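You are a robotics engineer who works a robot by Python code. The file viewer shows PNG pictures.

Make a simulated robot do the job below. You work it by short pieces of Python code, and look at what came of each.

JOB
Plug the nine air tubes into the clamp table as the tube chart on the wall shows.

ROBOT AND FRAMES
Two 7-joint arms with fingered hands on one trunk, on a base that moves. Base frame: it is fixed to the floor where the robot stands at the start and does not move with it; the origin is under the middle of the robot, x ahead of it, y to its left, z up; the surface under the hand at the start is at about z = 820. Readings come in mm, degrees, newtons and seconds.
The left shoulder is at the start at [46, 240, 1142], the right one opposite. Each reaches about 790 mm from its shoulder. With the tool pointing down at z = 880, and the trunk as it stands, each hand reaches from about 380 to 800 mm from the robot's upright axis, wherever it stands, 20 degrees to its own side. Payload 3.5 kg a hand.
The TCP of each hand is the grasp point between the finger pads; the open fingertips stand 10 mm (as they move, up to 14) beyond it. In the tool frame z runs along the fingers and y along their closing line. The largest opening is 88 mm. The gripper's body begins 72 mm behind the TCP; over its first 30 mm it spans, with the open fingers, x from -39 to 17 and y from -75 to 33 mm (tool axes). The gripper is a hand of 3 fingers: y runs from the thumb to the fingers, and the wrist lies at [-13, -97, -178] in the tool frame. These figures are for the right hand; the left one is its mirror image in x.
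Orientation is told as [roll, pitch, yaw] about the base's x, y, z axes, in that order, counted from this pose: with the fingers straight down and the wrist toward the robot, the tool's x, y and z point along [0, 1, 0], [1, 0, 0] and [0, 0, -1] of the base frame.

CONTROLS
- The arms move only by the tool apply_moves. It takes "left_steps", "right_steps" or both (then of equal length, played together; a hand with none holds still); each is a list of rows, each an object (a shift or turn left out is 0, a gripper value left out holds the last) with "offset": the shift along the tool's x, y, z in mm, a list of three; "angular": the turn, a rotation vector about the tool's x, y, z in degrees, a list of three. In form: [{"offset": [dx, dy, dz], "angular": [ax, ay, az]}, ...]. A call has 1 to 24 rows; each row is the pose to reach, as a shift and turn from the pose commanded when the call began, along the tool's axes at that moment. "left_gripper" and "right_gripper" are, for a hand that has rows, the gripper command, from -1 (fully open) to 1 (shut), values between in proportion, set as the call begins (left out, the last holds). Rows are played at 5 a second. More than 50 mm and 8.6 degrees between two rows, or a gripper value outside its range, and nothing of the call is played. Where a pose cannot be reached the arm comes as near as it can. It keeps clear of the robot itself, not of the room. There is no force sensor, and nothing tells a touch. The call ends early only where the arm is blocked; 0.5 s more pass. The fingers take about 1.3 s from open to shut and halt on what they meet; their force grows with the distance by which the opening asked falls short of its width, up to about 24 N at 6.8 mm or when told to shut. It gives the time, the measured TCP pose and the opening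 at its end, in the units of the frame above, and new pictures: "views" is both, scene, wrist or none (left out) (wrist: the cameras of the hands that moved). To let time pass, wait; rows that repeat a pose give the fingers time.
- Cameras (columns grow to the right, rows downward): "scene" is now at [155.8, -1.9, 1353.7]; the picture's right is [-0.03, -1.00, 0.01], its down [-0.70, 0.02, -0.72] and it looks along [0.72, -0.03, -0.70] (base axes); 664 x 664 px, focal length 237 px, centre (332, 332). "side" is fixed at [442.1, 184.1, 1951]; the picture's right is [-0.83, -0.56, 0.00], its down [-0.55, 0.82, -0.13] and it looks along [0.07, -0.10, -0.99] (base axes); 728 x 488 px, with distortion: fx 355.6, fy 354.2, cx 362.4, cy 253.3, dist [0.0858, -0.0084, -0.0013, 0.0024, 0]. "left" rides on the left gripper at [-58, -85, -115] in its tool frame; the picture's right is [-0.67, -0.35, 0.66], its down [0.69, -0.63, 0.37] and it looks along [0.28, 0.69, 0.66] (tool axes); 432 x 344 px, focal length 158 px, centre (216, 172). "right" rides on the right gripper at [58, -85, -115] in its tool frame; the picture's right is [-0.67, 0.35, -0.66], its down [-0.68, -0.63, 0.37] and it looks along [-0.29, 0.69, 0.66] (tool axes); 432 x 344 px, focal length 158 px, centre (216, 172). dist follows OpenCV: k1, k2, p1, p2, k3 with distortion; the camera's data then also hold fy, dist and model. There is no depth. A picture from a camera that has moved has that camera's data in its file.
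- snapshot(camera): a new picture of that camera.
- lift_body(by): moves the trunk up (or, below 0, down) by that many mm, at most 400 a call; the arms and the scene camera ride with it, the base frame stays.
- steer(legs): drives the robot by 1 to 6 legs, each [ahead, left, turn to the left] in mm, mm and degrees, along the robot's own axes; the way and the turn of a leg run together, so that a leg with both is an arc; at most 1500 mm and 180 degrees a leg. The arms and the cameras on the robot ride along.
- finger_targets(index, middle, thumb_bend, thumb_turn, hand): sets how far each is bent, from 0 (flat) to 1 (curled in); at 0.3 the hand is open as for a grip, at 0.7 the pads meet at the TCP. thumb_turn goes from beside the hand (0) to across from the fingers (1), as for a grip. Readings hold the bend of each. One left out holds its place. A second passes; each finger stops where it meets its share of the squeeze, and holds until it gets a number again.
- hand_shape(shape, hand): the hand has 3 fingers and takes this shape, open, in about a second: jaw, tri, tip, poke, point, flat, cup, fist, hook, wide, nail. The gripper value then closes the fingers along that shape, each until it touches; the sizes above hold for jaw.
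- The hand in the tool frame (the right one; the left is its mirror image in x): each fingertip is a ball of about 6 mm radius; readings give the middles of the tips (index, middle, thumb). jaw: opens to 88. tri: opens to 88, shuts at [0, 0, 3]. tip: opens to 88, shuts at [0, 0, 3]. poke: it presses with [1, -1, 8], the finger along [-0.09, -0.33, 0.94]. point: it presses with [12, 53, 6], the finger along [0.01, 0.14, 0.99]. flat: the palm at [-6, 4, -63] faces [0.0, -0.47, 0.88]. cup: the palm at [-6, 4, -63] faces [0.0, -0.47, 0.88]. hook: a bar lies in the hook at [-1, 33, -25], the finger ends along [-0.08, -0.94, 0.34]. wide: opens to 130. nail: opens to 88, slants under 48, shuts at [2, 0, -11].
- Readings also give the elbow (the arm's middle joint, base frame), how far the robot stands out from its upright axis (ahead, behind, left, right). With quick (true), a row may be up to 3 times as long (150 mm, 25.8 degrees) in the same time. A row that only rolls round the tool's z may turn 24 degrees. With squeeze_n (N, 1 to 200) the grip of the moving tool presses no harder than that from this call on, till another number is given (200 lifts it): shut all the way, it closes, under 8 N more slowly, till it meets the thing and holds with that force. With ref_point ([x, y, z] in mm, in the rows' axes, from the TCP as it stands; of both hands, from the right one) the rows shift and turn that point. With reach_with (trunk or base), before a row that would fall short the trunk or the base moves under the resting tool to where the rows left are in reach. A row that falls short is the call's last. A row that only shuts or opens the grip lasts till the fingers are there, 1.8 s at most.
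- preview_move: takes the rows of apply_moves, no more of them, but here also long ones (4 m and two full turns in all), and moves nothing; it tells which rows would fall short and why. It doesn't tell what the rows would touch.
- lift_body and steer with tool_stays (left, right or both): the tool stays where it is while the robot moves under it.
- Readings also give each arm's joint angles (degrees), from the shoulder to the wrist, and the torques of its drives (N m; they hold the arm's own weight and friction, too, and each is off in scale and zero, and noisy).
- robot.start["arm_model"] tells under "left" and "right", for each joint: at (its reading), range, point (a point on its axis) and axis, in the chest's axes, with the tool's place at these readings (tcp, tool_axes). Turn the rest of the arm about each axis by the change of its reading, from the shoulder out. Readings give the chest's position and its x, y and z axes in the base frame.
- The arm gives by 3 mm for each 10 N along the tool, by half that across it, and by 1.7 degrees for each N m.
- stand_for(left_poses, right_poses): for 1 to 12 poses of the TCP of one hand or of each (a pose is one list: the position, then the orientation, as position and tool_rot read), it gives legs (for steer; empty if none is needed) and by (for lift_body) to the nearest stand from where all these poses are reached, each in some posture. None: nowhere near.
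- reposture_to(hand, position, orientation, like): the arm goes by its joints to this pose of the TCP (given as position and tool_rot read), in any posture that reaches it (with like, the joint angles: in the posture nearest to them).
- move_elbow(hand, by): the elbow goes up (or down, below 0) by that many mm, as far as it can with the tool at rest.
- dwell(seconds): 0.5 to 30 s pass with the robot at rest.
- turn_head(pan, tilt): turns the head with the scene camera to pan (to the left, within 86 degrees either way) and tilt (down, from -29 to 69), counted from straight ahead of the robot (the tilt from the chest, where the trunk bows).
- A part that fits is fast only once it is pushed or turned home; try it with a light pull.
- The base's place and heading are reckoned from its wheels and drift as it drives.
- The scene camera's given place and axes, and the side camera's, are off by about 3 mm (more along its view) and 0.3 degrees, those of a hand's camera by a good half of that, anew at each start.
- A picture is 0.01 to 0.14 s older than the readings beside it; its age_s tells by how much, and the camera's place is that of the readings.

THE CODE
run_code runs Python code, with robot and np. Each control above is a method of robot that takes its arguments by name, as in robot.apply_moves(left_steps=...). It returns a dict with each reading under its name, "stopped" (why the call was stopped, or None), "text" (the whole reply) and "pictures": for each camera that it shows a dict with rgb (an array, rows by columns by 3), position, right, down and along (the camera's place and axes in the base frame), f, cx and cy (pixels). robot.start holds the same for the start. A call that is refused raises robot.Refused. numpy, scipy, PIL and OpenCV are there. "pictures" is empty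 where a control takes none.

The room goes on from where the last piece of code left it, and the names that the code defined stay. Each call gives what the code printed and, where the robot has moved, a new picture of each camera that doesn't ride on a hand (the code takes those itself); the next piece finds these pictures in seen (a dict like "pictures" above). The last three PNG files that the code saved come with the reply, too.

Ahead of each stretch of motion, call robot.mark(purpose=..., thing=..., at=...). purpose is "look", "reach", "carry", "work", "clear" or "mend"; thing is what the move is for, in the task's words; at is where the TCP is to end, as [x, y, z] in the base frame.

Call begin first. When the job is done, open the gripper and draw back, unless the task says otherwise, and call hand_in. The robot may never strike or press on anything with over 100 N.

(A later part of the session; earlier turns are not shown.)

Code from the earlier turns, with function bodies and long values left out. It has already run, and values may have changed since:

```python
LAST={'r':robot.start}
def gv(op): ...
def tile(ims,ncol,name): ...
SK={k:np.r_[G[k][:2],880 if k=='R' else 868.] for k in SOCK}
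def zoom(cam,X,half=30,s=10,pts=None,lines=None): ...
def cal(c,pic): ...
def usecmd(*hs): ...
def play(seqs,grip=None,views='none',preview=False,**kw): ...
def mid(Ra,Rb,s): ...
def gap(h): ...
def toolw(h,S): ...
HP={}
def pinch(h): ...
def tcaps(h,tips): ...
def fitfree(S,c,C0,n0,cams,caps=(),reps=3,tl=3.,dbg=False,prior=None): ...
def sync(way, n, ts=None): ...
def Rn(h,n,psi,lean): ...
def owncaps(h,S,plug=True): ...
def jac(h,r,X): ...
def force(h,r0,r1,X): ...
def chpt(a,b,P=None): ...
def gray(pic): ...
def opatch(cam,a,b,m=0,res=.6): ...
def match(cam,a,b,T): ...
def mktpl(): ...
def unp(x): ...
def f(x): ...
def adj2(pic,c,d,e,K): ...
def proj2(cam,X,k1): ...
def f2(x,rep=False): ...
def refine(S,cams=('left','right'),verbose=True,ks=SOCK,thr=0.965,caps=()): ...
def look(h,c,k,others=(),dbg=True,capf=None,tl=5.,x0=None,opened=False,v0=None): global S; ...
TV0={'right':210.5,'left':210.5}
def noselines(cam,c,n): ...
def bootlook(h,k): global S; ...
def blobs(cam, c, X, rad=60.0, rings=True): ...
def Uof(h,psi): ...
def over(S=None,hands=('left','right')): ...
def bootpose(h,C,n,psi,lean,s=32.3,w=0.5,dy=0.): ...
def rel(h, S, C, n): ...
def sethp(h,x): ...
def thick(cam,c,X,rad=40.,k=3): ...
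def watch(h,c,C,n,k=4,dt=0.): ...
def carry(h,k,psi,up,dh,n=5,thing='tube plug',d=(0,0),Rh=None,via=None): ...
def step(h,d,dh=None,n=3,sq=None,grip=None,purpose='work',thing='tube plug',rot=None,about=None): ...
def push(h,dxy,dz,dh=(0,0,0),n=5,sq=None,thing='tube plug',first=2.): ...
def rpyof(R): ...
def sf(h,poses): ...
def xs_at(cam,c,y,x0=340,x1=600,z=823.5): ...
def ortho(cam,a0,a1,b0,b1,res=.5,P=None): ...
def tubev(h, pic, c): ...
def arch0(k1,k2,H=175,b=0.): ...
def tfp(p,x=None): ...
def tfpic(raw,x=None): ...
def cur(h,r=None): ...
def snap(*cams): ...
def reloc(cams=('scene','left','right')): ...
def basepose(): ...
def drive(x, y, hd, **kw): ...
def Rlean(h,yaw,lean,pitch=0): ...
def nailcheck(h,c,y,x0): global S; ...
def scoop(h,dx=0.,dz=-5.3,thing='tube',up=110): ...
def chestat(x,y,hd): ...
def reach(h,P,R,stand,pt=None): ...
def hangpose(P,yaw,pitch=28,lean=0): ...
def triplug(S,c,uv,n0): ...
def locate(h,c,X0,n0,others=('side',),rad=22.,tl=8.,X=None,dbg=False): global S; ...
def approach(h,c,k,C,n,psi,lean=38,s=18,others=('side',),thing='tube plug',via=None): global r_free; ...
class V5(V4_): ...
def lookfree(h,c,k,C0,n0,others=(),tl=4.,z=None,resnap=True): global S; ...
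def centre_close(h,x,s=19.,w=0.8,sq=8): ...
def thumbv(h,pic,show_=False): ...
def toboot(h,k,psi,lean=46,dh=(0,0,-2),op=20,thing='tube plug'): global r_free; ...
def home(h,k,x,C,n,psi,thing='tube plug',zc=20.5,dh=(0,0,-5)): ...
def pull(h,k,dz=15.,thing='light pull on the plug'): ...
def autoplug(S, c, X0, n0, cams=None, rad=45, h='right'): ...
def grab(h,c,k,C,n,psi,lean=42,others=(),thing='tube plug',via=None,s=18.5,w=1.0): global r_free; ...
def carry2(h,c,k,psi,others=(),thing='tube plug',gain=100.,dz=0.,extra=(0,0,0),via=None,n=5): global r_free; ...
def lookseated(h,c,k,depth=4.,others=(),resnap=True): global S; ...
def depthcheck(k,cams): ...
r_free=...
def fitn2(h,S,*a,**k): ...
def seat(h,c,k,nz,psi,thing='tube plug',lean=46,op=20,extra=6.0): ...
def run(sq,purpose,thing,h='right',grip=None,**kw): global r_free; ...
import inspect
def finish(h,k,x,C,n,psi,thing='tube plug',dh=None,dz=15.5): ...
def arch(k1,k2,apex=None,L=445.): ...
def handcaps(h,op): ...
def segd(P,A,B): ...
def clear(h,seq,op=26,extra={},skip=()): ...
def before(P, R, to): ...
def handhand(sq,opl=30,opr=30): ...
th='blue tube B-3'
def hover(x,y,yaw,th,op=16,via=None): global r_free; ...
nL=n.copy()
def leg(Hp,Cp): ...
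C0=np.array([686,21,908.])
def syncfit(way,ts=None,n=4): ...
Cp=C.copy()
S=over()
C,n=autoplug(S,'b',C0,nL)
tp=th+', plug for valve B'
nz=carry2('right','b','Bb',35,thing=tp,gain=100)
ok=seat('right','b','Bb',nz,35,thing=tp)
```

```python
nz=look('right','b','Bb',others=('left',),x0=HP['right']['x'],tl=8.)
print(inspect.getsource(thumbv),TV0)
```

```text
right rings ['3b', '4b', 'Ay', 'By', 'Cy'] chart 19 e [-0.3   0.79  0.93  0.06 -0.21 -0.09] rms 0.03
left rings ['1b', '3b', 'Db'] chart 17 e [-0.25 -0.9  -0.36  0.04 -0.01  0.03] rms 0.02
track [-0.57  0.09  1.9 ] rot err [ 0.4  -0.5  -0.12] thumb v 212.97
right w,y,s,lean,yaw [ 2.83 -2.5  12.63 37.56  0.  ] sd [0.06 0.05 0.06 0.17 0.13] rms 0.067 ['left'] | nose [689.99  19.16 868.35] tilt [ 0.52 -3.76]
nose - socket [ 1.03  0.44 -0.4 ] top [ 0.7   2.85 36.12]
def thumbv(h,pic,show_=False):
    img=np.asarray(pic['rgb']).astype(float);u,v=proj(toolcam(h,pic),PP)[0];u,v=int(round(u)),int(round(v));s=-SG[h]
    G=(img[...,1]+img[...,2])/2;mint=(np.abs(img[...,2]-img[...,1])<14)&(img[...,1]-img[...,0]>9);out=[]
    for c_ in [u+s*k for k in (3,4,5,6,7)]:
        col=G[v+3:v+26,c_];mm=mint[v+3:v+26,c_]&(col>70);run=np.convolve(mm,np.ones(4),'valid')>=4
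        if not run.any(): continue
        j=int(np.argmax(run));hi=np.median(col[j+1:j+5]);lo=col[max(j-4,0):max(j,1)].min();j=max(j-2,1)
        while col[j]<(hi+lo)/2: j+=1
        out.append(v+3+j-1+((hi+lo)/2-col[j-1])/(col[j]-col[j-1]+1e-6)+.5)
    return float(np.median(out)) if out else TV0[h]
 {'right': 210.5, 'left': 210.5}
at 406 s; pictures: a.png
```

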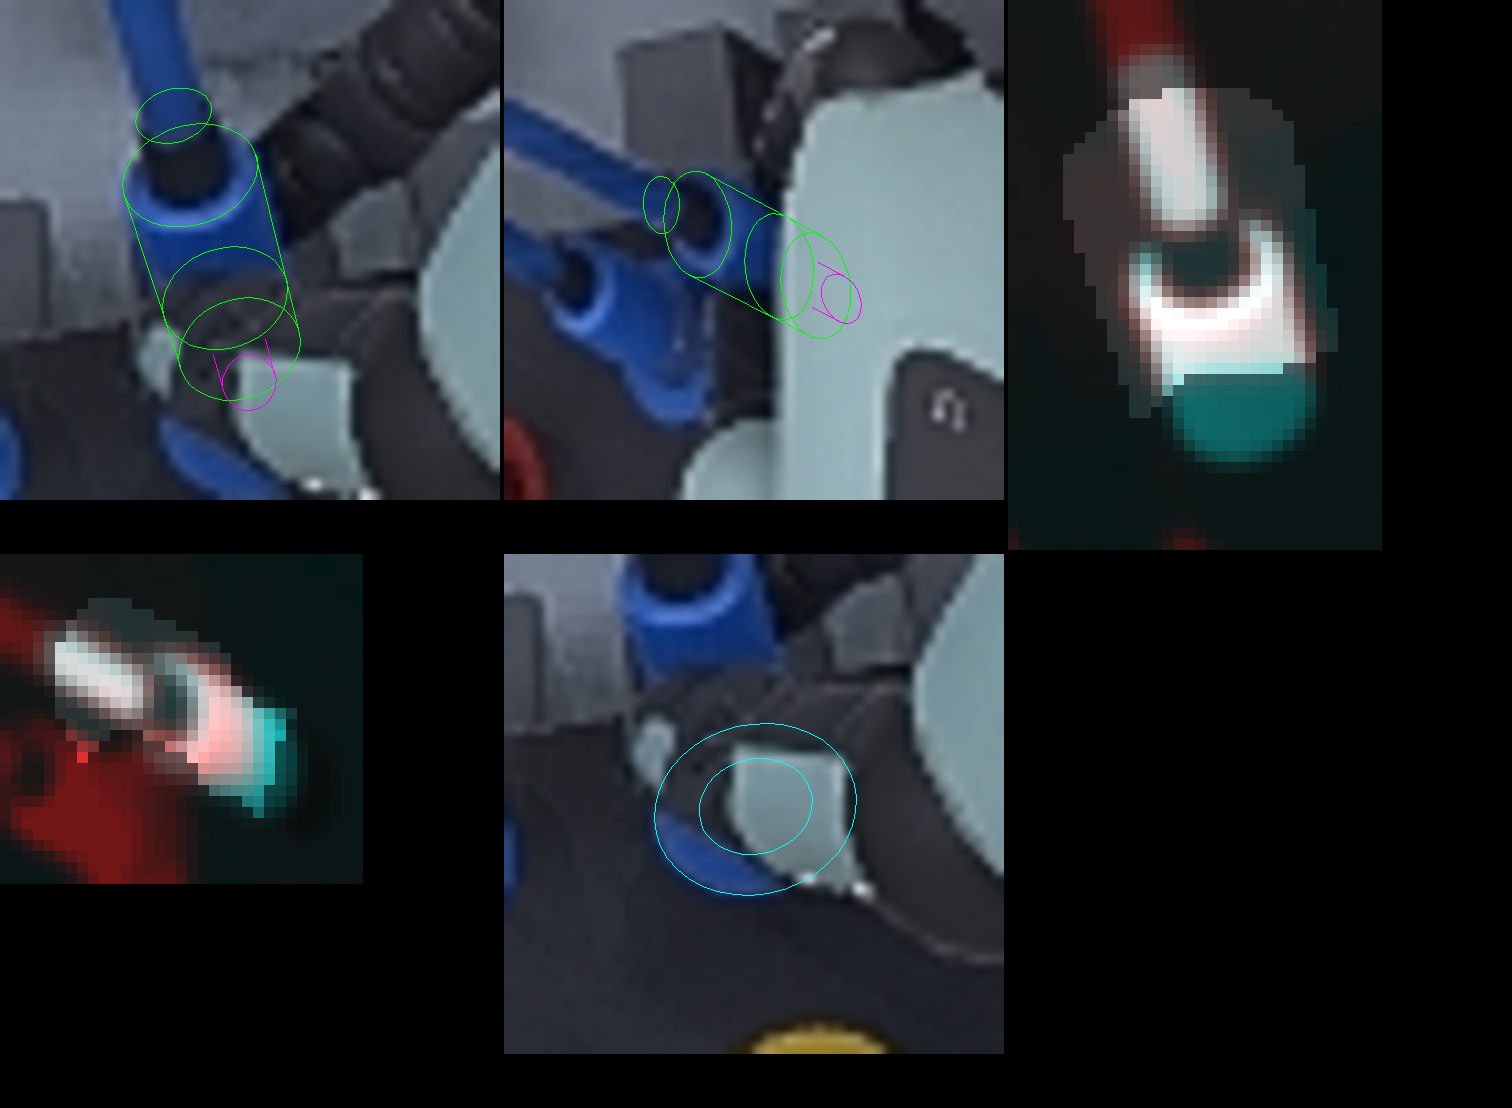

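```python
step('right',[-1.7,-1.3,0.5],[0,-5,1],thing=tp)
nz=look('right','b','Bb',others=('left',),x0=HP['right']['x'],tl=8.)
```

```text
t 406.7 None pos [686.6, 13.9, 892.6] cmd [687.9  13.7 892. ] F [-0.5 -0.4  4.5] gap 19.8 [[0.9, 7.9, 3.7], [-7.0, -1.1, -49.2], [0.3, -11.9, 2.5]]
right rings ['3b', '4b', 'Ay', 'By', 'Cy'] chart 19 e [ 0.1  -0.1   0.29  0.02 -0.05  0.01] rms 0.04
left rings ['1b', '3b', 'Db'] chart 17 e [ 0.11  0.86 -0.6   0.02 -0.09  0.03] rms 0.03
track [-0.13 -0.35  1.32] rot err [ 0.37 -0.47 -0.11] thumb v 212.97
right w,y,s,lean,yaw [ 2.91 -2.35 12.98 41.77  0.21] sd [0.05 0.05 0.07 0.15 0.13] rms 0.069 ['left'] | nose [689.91  18.76 868.1 ] tilt [ 2.97 -0.39]
nose - socket [ 0.95  0.05 -0.65] top [-0.95  0.3  35.9 ]
at 407 s; pictures: scene, side, a.png
```

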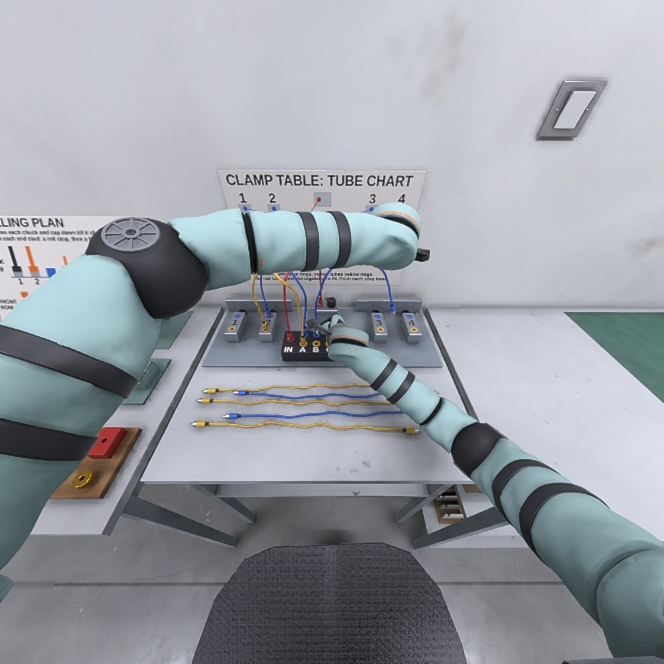

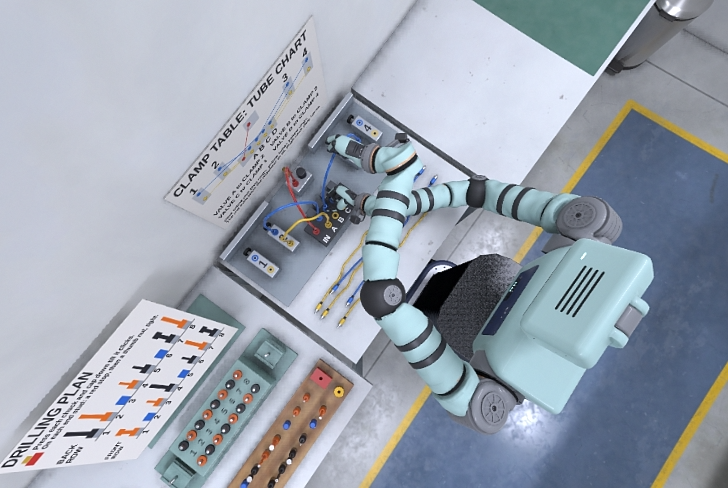

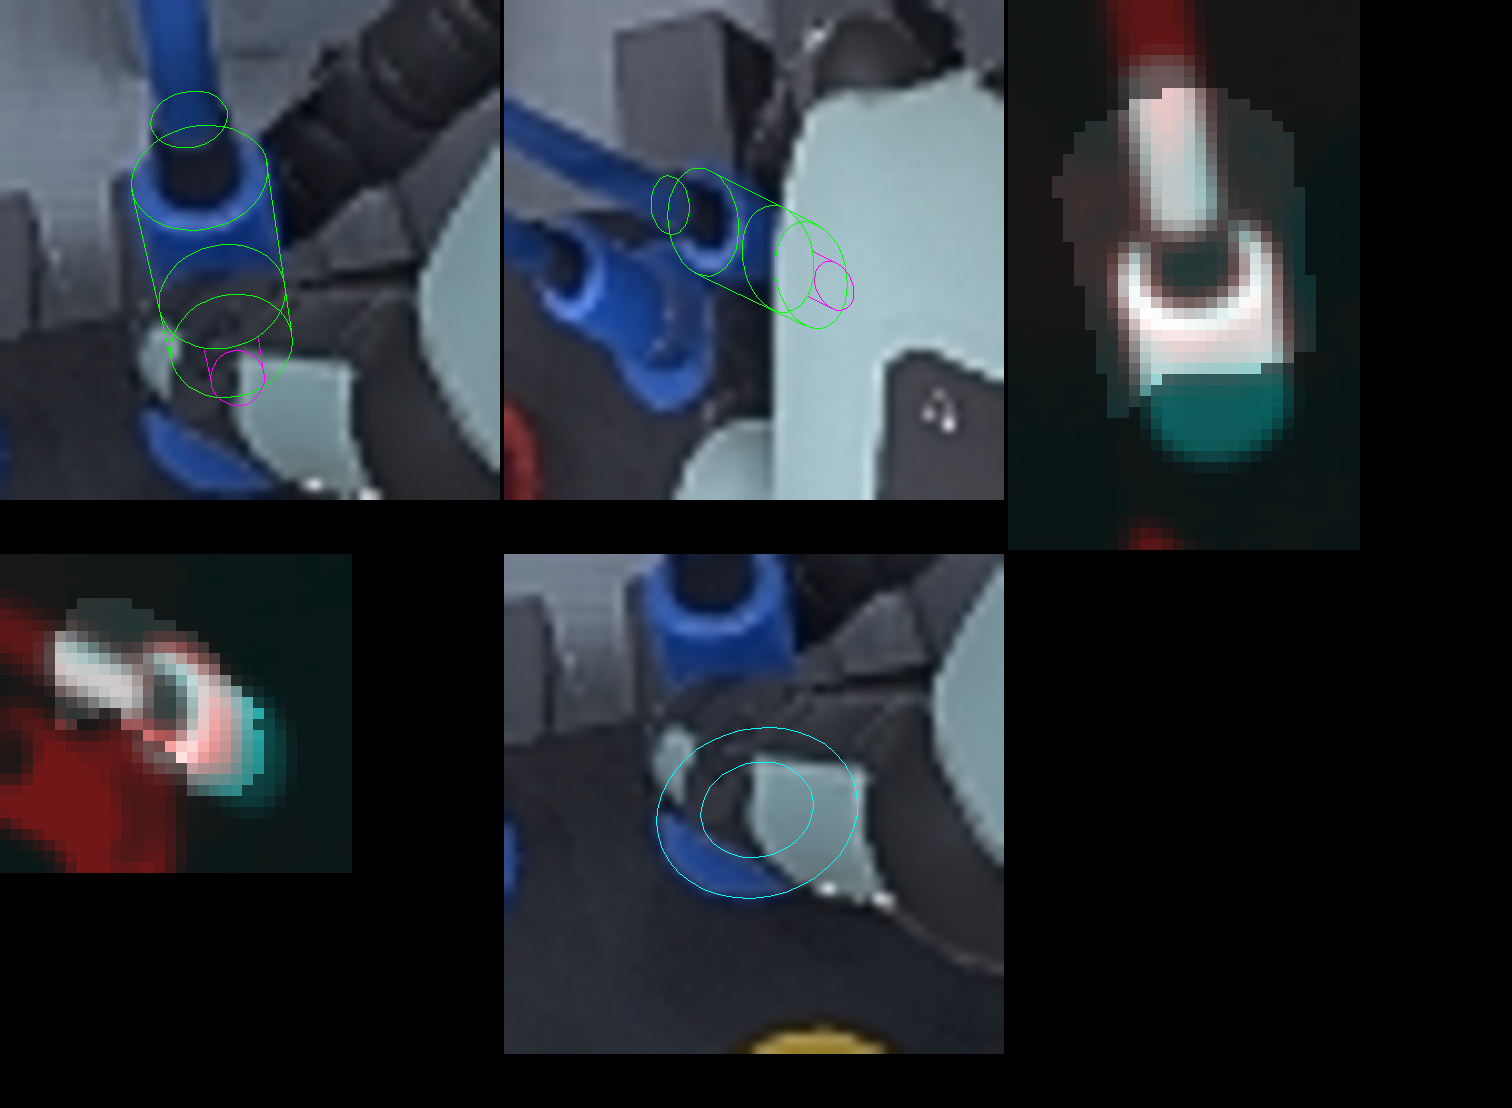

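```python
def hop(h,dxy,up=3.,down=2.5,thing='tube plug'):
    o='left' if h=='right' else 'right';usecmd(h,o);p0,R0_=cur(h);pL,RL=cur(o);d=np.array([dxy[0],dxy[1],0.])
    zs=[(0.2,up),(1,up),(1,up*.4),(1,-down*.4),(1,-down)]
    sq={h:[(p0+d*a+[0,0,z],R0_) for a,z in zs],o:[(pL+[0,0,.5*z],RL) for a,z in zs]}
    robot.mark(purpose='work',thing=thing,at=[float(v) for v in sq[h][-1][0]]);r=play(sq)
    print('t',r['time_s'],'pos',r[h+'_position'],'F',force(h,r_free,r,np.array(r[h+'_position']))[0].round(1),'gap',gap(h));return r
hop('right',(-1.3,-.1),thing=tp)
nz=look('right','b','Bb',others=('left',),x0=HP['right']['x'],tl=8.)
```

```text
t 409.0 pos [683.8, 15.3, 889.3] F [-1.5 -2.4  1.2] gap 12.1
right rings ['3b', '3y', '4b', 'Ay', 'By', 'Cy'] chart 18 e [ 0.84  0.3  -0.03  0.03 -0.09 -0.  ] rms 0.04
left rings ['3b', 'Db'] chart 16 e [ 0.09  0.34 -0.5  -0.04 -0.02 -0.01] rms 0.02
track [-0.41  0.7   0.6 ] rot err [ 0.33 -0.36 -0.1 ] thumb v 209.45
right w,y,s,lean,yaw [10.98  1.01 11.98 70.27  1.53] sd [0.06 0.05 0.16 0.29 0.28] rms 0.074 ['left'] | nose [700.56  32.19 874.34] tilt [18.54 21.8 ]
nose - socket [11.61 13.48  5.59] top [-0.24 -0.45 37.3 ]
at 410 s; pictures: scene, side, a.png
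```

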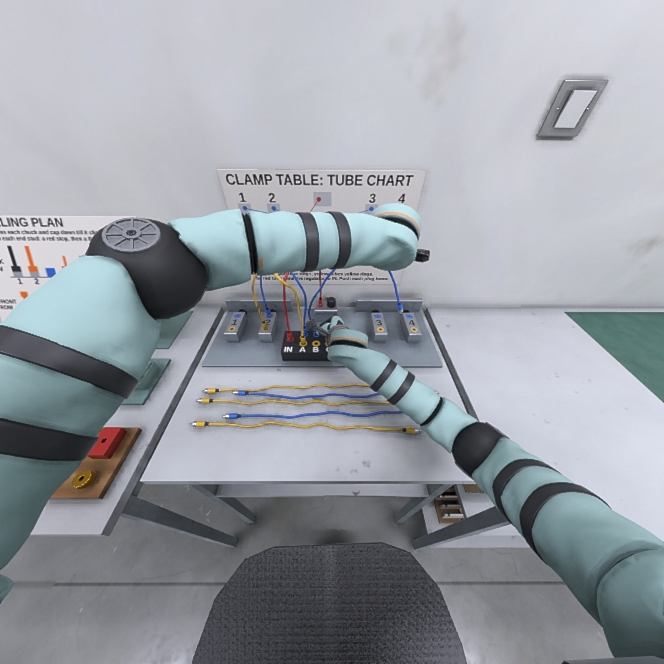

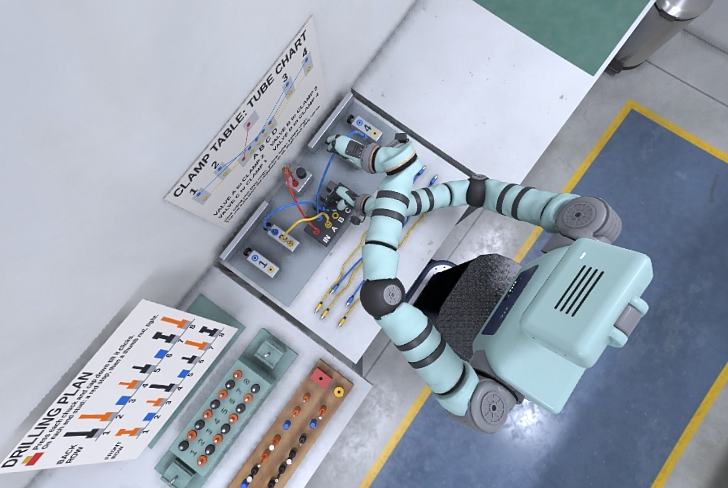

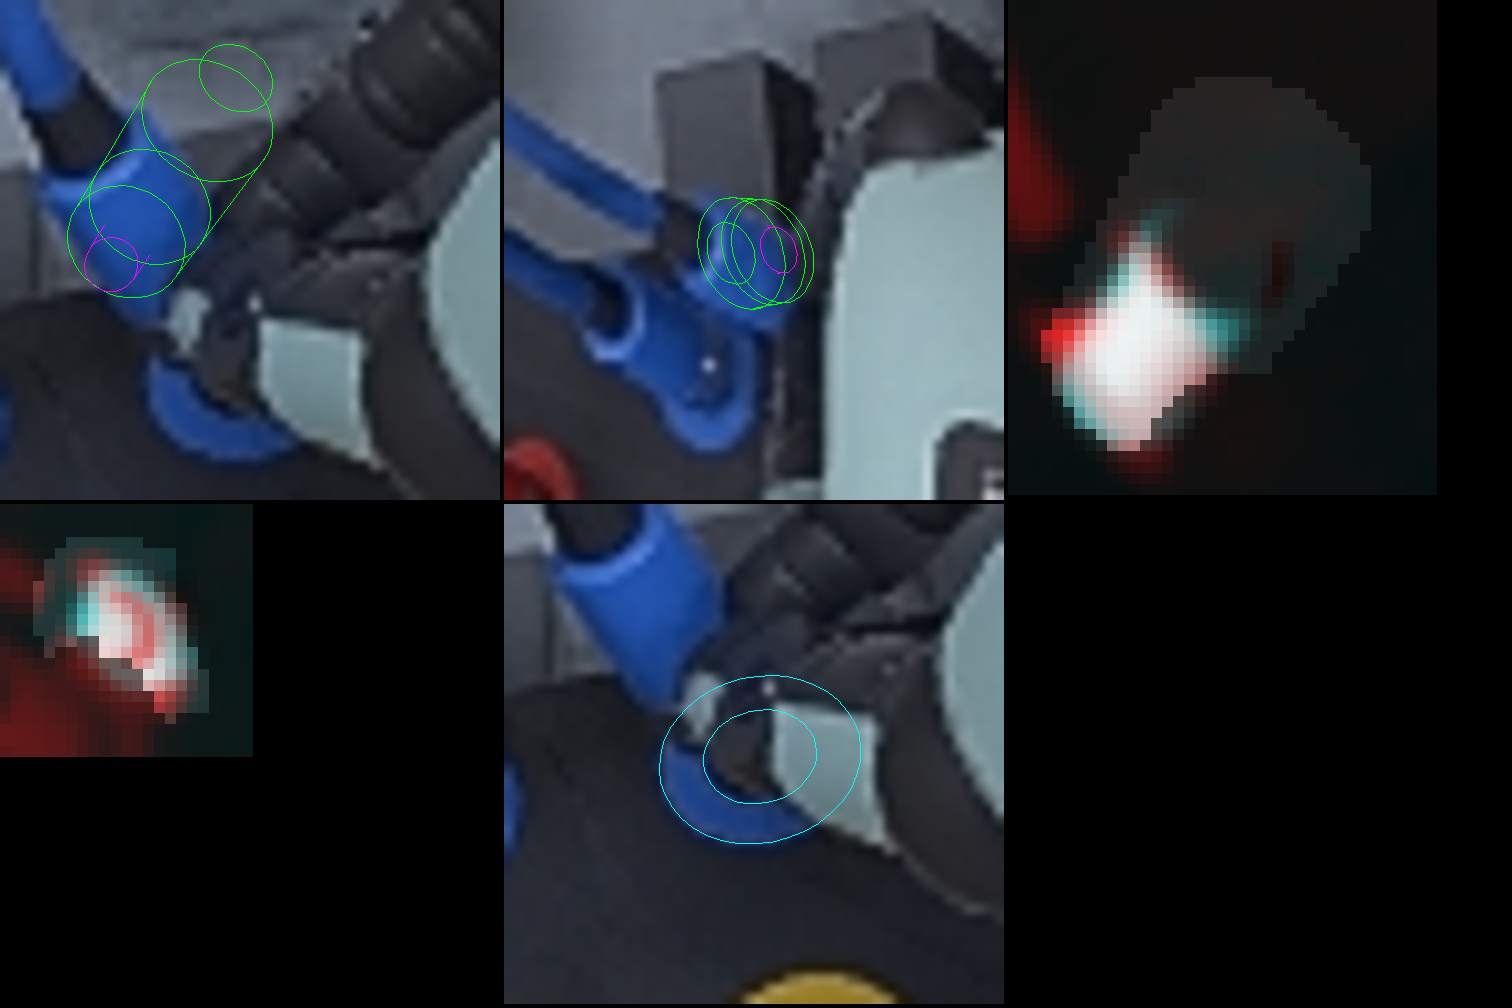

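```python
S=snap('left','right','scene','side');refine(S,['left','right','scene'],caps=owncaps('right',S,False),verbose=False)
p,R=toolw('right',S);caps=[(p+R@A,p+R@B,rr) for A,B,rr in tcaps('right',LAST['r']['right_fingertips'])]
n0=np.array([-.2,-.28,-.94]);n0/=np.linalg.norm(n0)
C,n,ims=fitfree(S,'b',SK['Bb']-26*n0,n0,['right','left'],caps,dbg=True,tl=8,reps=4);tile(ims[:2]+[zoom(cal(k,S[k]),SK['Bb']+[0,0,25],20,12) for k in('side',)],3,'a.png')
print('nose',C+27.6*n-SK['Bb'],'centre',C-SK['Bb'],n);x=rel('right',S,C,n)
```

```text
centre [692.54  27.44 892.79] dir [-0.12 -0.29 -0.95] nose [689.36  19.44 866.57] sd [0.09 0.04 0.06 0.15 0.27] rms 0.05 ['right', 'left']
nose [ 0.4  0.7 -2.2] centre [ 3.6  8.7 24. ] [-0.1 -0.3 -1. ]
w,y,s,lean,yaw [10.2 -1.6  9.  22.7  1.3]
at 410 s; pictures: a.png
```

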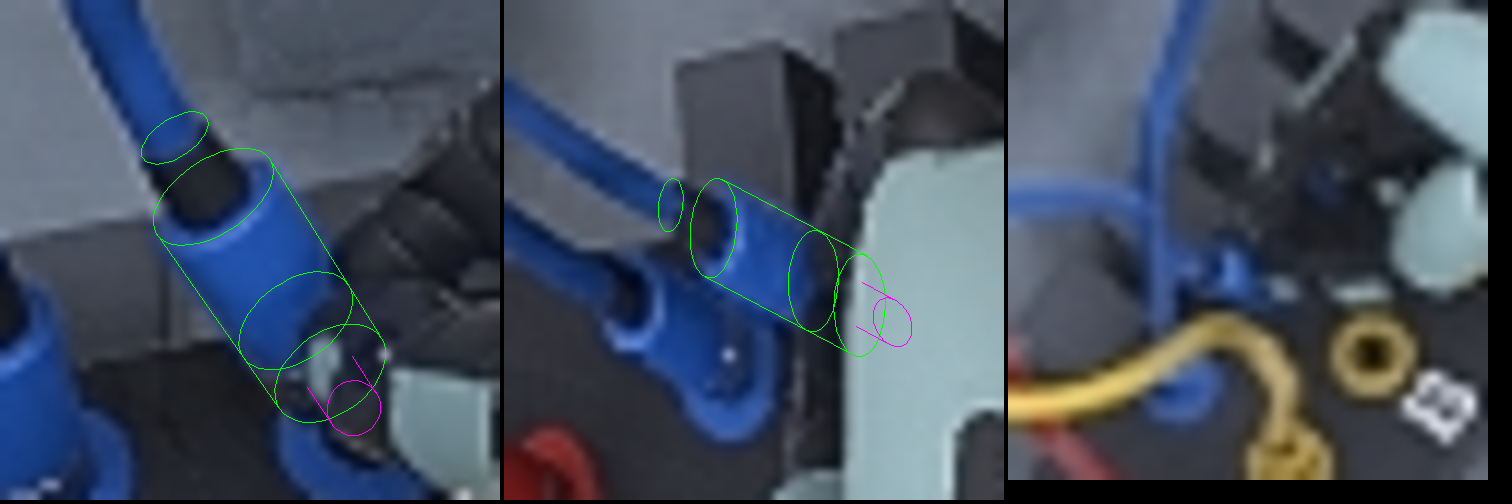

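```python
r=toboot('right','Bb',35,op=22,dh=(-1,-6,-1),thing=tp)
```

```text
at 412 s; pictures: scene, side
```

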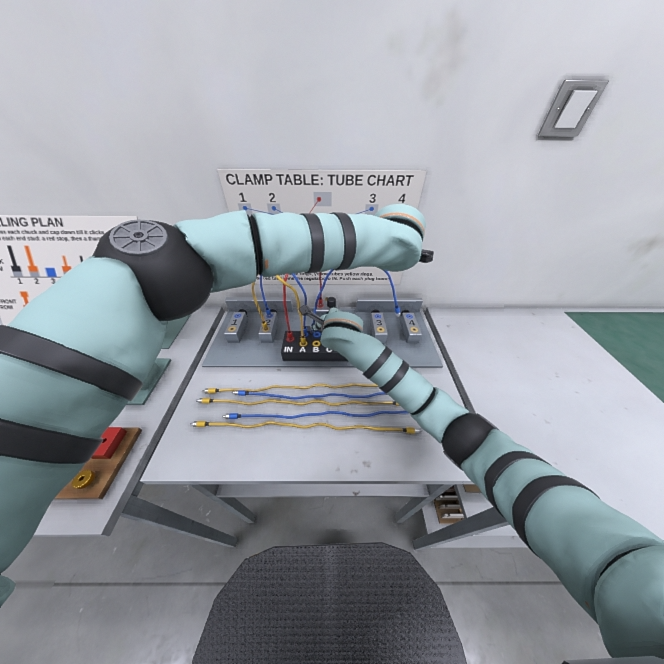

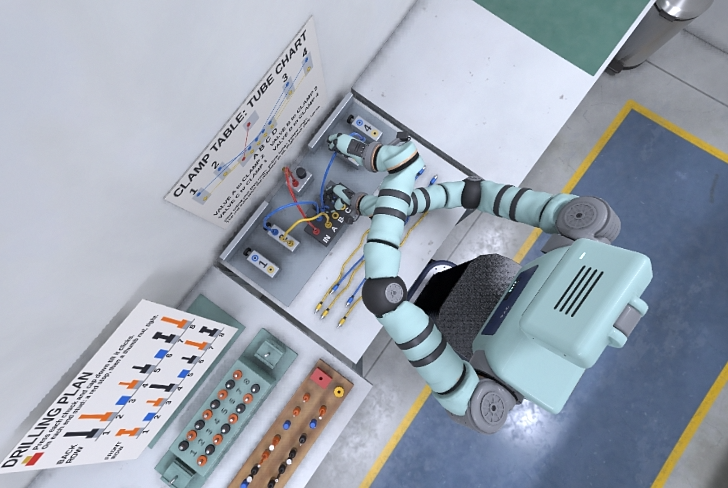

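```python
C,n,x=lookseated('right','b','Bb',others=('left',))
```

```text
start tilt 7.0
centre [692.07  22.4  892.07] dir [-0.11 -0.13 -0.98] nose [688.96  18.77 864.89] sd [0.17 0.06 0.25 0.15 0.37] rms 0.087 ['right']
nose-socket [ 0.   0.1 -3.9] boot [ 4.8  5.7 38.1] pinch [-0.1 -0.3 39.6] track [0.2 0.2 0.6]
w,y,s,lean,yaw [ 7.8  0.6 32.4 35.5 -1.2]
at 412 s; pictures: a.png
```

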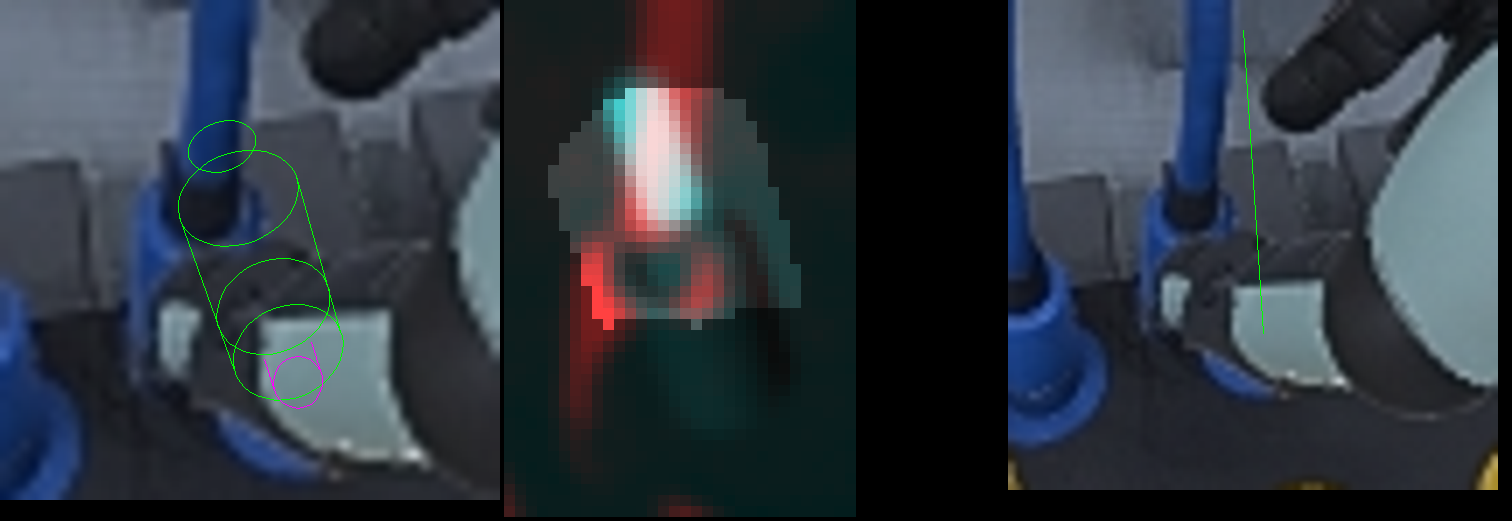

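```python
S=over();refine(S,['left','right','scene'],caps=owncaps('right',S,False),verbose=False)
p,R=toolw('right',S);caps=[(p+R@A,p+R@B,rr) for A,B,rr in tcaps('right',LAST['r']['right_fingertips'])]
n0=np.array([0,.15,-1.]);n0/=np.linalg.norm(n0)
C,n,ims=fitfree(S,'b',SK['Bb']+[0,10,27],n0,['right','left','side'],caps,dbg=True,tl=8,reps=4);tile(ims[:3]+[zoom(cal(k,S[k]),SK['Bb']+[0,0,25],20,12) for k in('side','left','scene')],3,'a.png')
print('nose',C+27.6*n-SK['Bb'],'centre',C-SK['Bb'],n);x=rel('right',S,C,n)
```

```text
centre [692.78  28.77 892.24] dir [ 0.02  0.14 -0.99] nose [693.37  32.5  864.9 ] sd [0.28 0.05 0.3  0.18 0.48] rms 0.068 ['right', 'side']
nose [ 4.4 13.8 -3.8] centre [ 3.8 10.1 23.5] [ 0.   0.1 -1. ]
w,y,s,lean,yaw [ 8.7 -1.6 34.7 52.5 -3.6]
at 412 s; pictures: b.png, a.png
```

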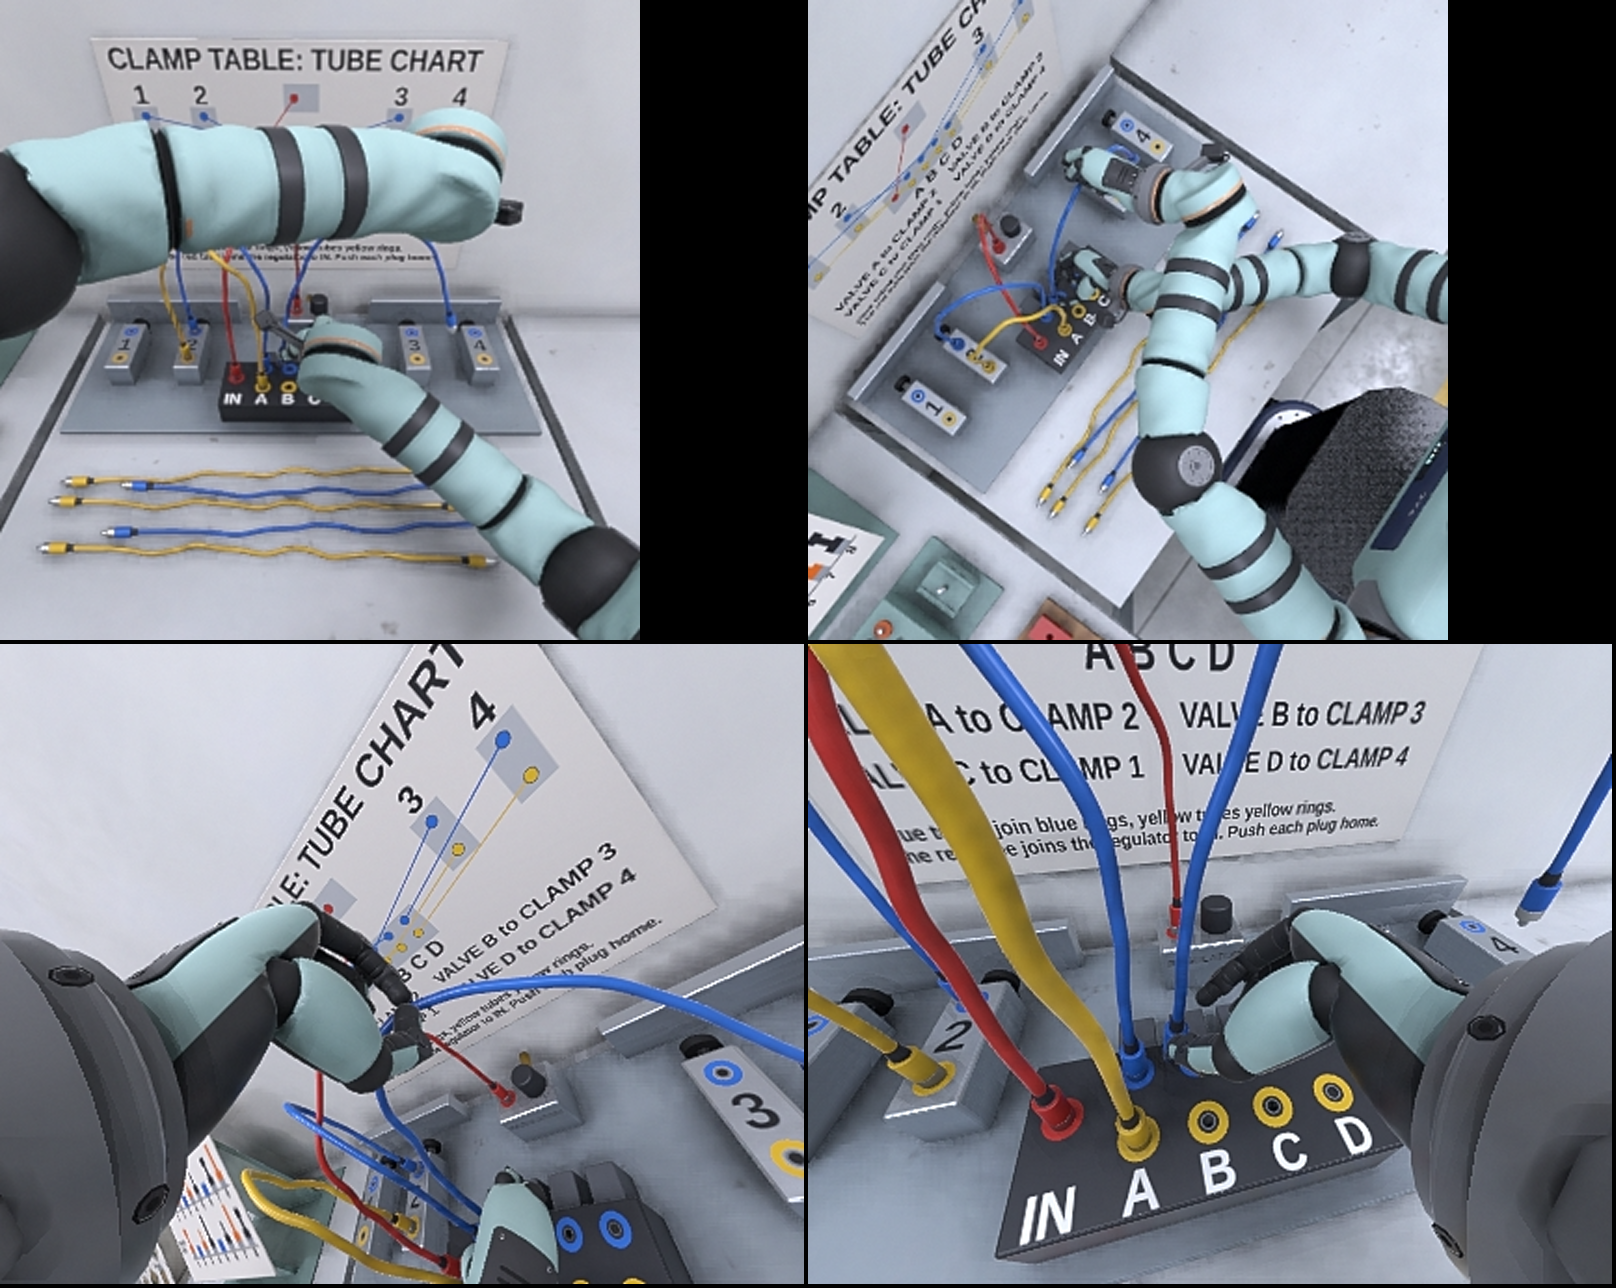

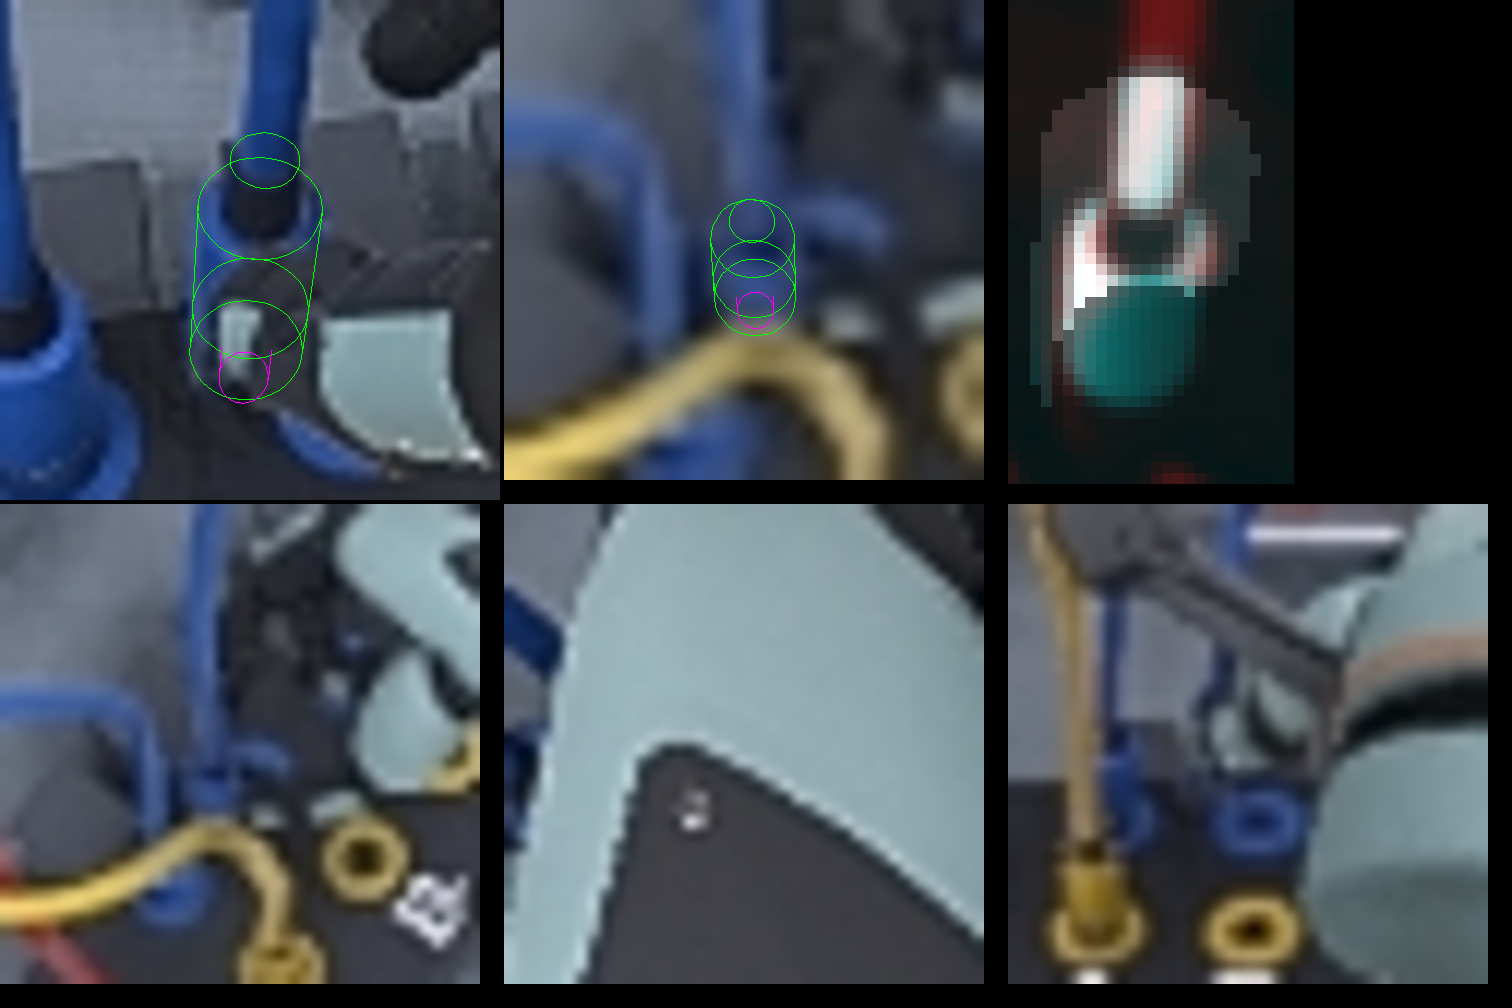

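```python
def seat(h,c,k,nz,psi,thing='tube plug',lean=46,op=20,extra=5.0,others=(),boot=True):
    o='left' if h=='right' else 'right';usecmd(h,o);p0,R0_=cur(h);pL,RL=cur(o);d=np.array([-nz[0],-nz[1],0.]);hz=nz[2]
    zs=[-max(hz-2,0)*.6,-max(hz-1,0),-hz-extra*.45,-hz-extra]
    sq={h:[(p0+d+[0,0,z],R0_) for z in zs],o:[(pL+[0,0,min(z+1.5,0)],RL) for z in zs]}
    robot.mark(purpose='work',thing=thing,at=[float(v) for v in sq[h][-1][0]]);r=play(sq)
    print('t',r['time_s'],'F',force(h,r_free,r,np.array(r[h+'_position']))[0].round(1),'gap',gap(h))
    nz=look(h,c,k,others=others,x0=HP[h]['x'],tl=8.)
    if nz[2]>-2.0 or np.hypot(nz[0],nz[1])>2.2: print('NOT SEATED');return False
    if boot: toboot(h,k,psi,lean=lean,op=op,thing=thing,dh=(0,0,-1))
    return True
usecmd('left','right');pR,RR=cur('right');pL,RL=cur('left')
C0=SK['Bb']+[2,5,38.5];pg,Rg,W=bootpose('right',C0,nL,35,42,s=18,w=17)
sq=sync({'left':[(pL+[0,-1,9],RL),(pL+[-1,-4,14],RL)],'right':[(pR+(pg-pR)*.7,mid(RR,Rg,.5)),(pg,Rg)]},4)
r=run(sq,'mend',tp,grip={'right':gv(32)})
```

```text
t 412.9 stopped None chest [59.8, -1.4, 1142.9]
left [696.6, -88.4, 1112.8] [-0.4, -27.7, 12.4] open 0.4 tips [[-2.5, 8.3, -10.2], [7.7, -2.0, -47.9], [-3.1, -5.9, -10.6]] elb [396.0, 148.7, 1239.9] q [116.8, 14.6, -86.6, 61.7, 75.4, -96.1, 120.4]
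right [678.5, 7.2, 907.1] [56.4, 5.0, -34.8] open 29.9 tips [[-0.3, 22.2, 2.7], [-7.3, -2.8, -39.3], [-0.1, -21.7, 2.6]] elb [322.9, -265.4, 925.9] q [48.4, 15.0, -34.1, 89.0, 20.9, -70.3, 130.3]
left gap 14.2
at 413 s; pictures: scene, side
```

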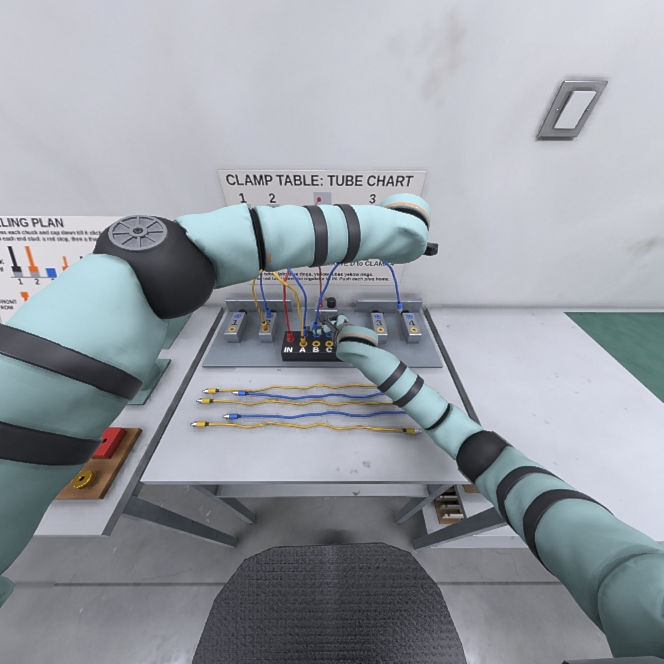

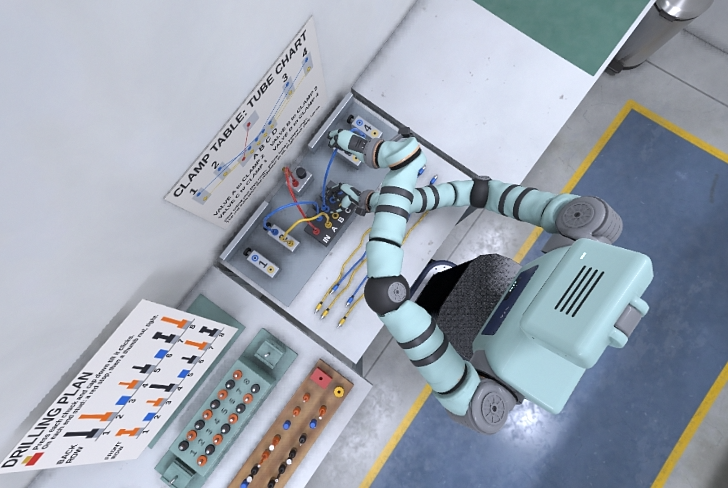

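```python
S=snap('left','right','scene','side');refine(S,['left','right','scene'],caps=owncaps('right',S,False),verbose=False);C,n=autoplug(S,'b',C0,nL);print(C-SK['Bb']);x=rel('right',S,C,n)
```

```text
tri [688.2  22.5 900.9] [1.8 0.9 1.8 0.7] ['left', 'right', 'scene', 'side']
centre [690.34  22.5  903.07] dir [ 0.02  0.19 -0.98] nose [690.99  27.78 875.98] sd [0.05 0.03 0.06 0.07 0.13] rms 0.051 ['left', 'right', 'scene', 'side']
[ 1.4  3.8 34.3]
w,y,s,lean,yaw [14.7  0.8 22.9 43.4 -0.3]
at 414 s; pictures: a.png
```

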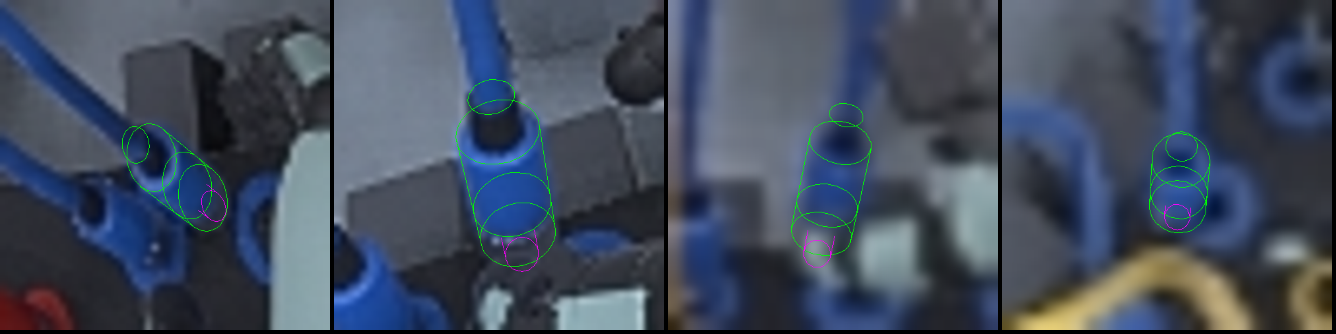

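```python
C2,n2,x=grab('right','b','Bb',C,n,35,lean=42,others=('left',),thing=tp,w=0.)
hx=HP['right']['x']
if gap('right')>17 and -2.5<hx[0]<3 and 14<hx[2]<22: nz=carry2('right','b','Bb',35,thing=tp,gain=100,others=('left',),dz=2)
```

```text
elbow [325.9, -258.1, 932.1]
centre [689.83  21.7  902.9 ] dir [ 0.02  0.19 -0.98] nose [690.33  26.94 875.81] sd [0.05 0.03 0.04 0.09 0.18] rms 0.059 ['right', 'left']
nose-socket [1.37 8.23 7.06] top [ 0.71  1.28 42.99] pinch [ 1.66  3.18 35.11] track [ 0.32 -0.38 -0.38]
w,y,s,lean,yaw [-0.8 -0.4 18.2 41.7 -0.1]
closed 416.7 8.4 21.7 [[1.1, 10.8, 2.8], [-7.2, -2.3, -48.8], [1.0, -10.9, 2.8]]
right rings ['1y', '3b', '3y', '4b', 'Ay', 'By', 'Cy'] chart 18 e [ 1.29  0.9   0.71  0.04  0.05 -0.04] rms 0.03
left rings ['3b', 'Db'] chart 15 e [-1.35  0.96 -0.05 -0.01 -0.09  0.02] rms 0.02
track [ 0.12 -0.75 -0.09] rot err [0.12 0.05 0.06] thumb v 209.91
right w,y,s,lean,yaw [-0.64  0.76 18.71 41.53  0.52] sd [0.05 0.04 0.08 0.16 0.16] rms 0.066 ['left'] | nose [690.59  25.43 875.69] tilt [ 1.45 10.4 ]
nose - socket [1.64 6.71 6.94] top [ 0.71  0.07 42.92]
plug shift [-0.9 -1.7 -3.5] hanger [ 1.6 16.5 -1.5]
t 418.3 stopped None chest [59.6, -1.2, 1143.0]
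left [696.6, -69.7, 1111.3] [-0.2, -27.8, 12.4] open 0.4 tips [[-2.5, 8.3, -10.2], [7.7, -2.0, -47.9], [-3.1, -5.9, -10.6]] elb [403.0, 164.3, 1247.8] q [117.3, 18.0, -88.7, 65.9, 76.2, -95.2, 121.8]
right [685.8, 17.7, 903.1] [48.7, 0.5, -35.4] open 8.4 tips [[1.1, 10.8, 2.8], [-7.2, -0.7, -49.6], [1.0, -10.9, 2.8]] elb [335.3, -246.9, 944.1] q [52.6, 12.5, -35.9, 84.3, 20.7, -76.5, 128.2]
gap 21.7
right rings ['3b', '4b', 'Ay', 'By', 'Cy'] chart 20 e [ 0.97  0.61 -0.41  0.04 -0.15 -0.07] rms 0.04
left rings ['1b', '3b', 'Db'] chart 17 e [ 1.21  1.69 -0.52 -0.01 -0.14 -0.04] rms 0.04
track [ 0.23 -0.48 -0.1 ] rot err [ 0.25 -0.17  0.03] thumb v 209.82
right w,y,s,lean,yaw [-0.47  0.73 18.3  43.37 -0.98] sd [0.06 0.05 0.08 0.19 0.16] rms 0.072 ['left'] | nose [689.22  20.09 872.13] tilt [0.02 2.62]
nose - socket [0.26 1.37 3.38] top [ 0.25 -0.3  39.94]
at 419 s; pictures: scene, side, a.png
```

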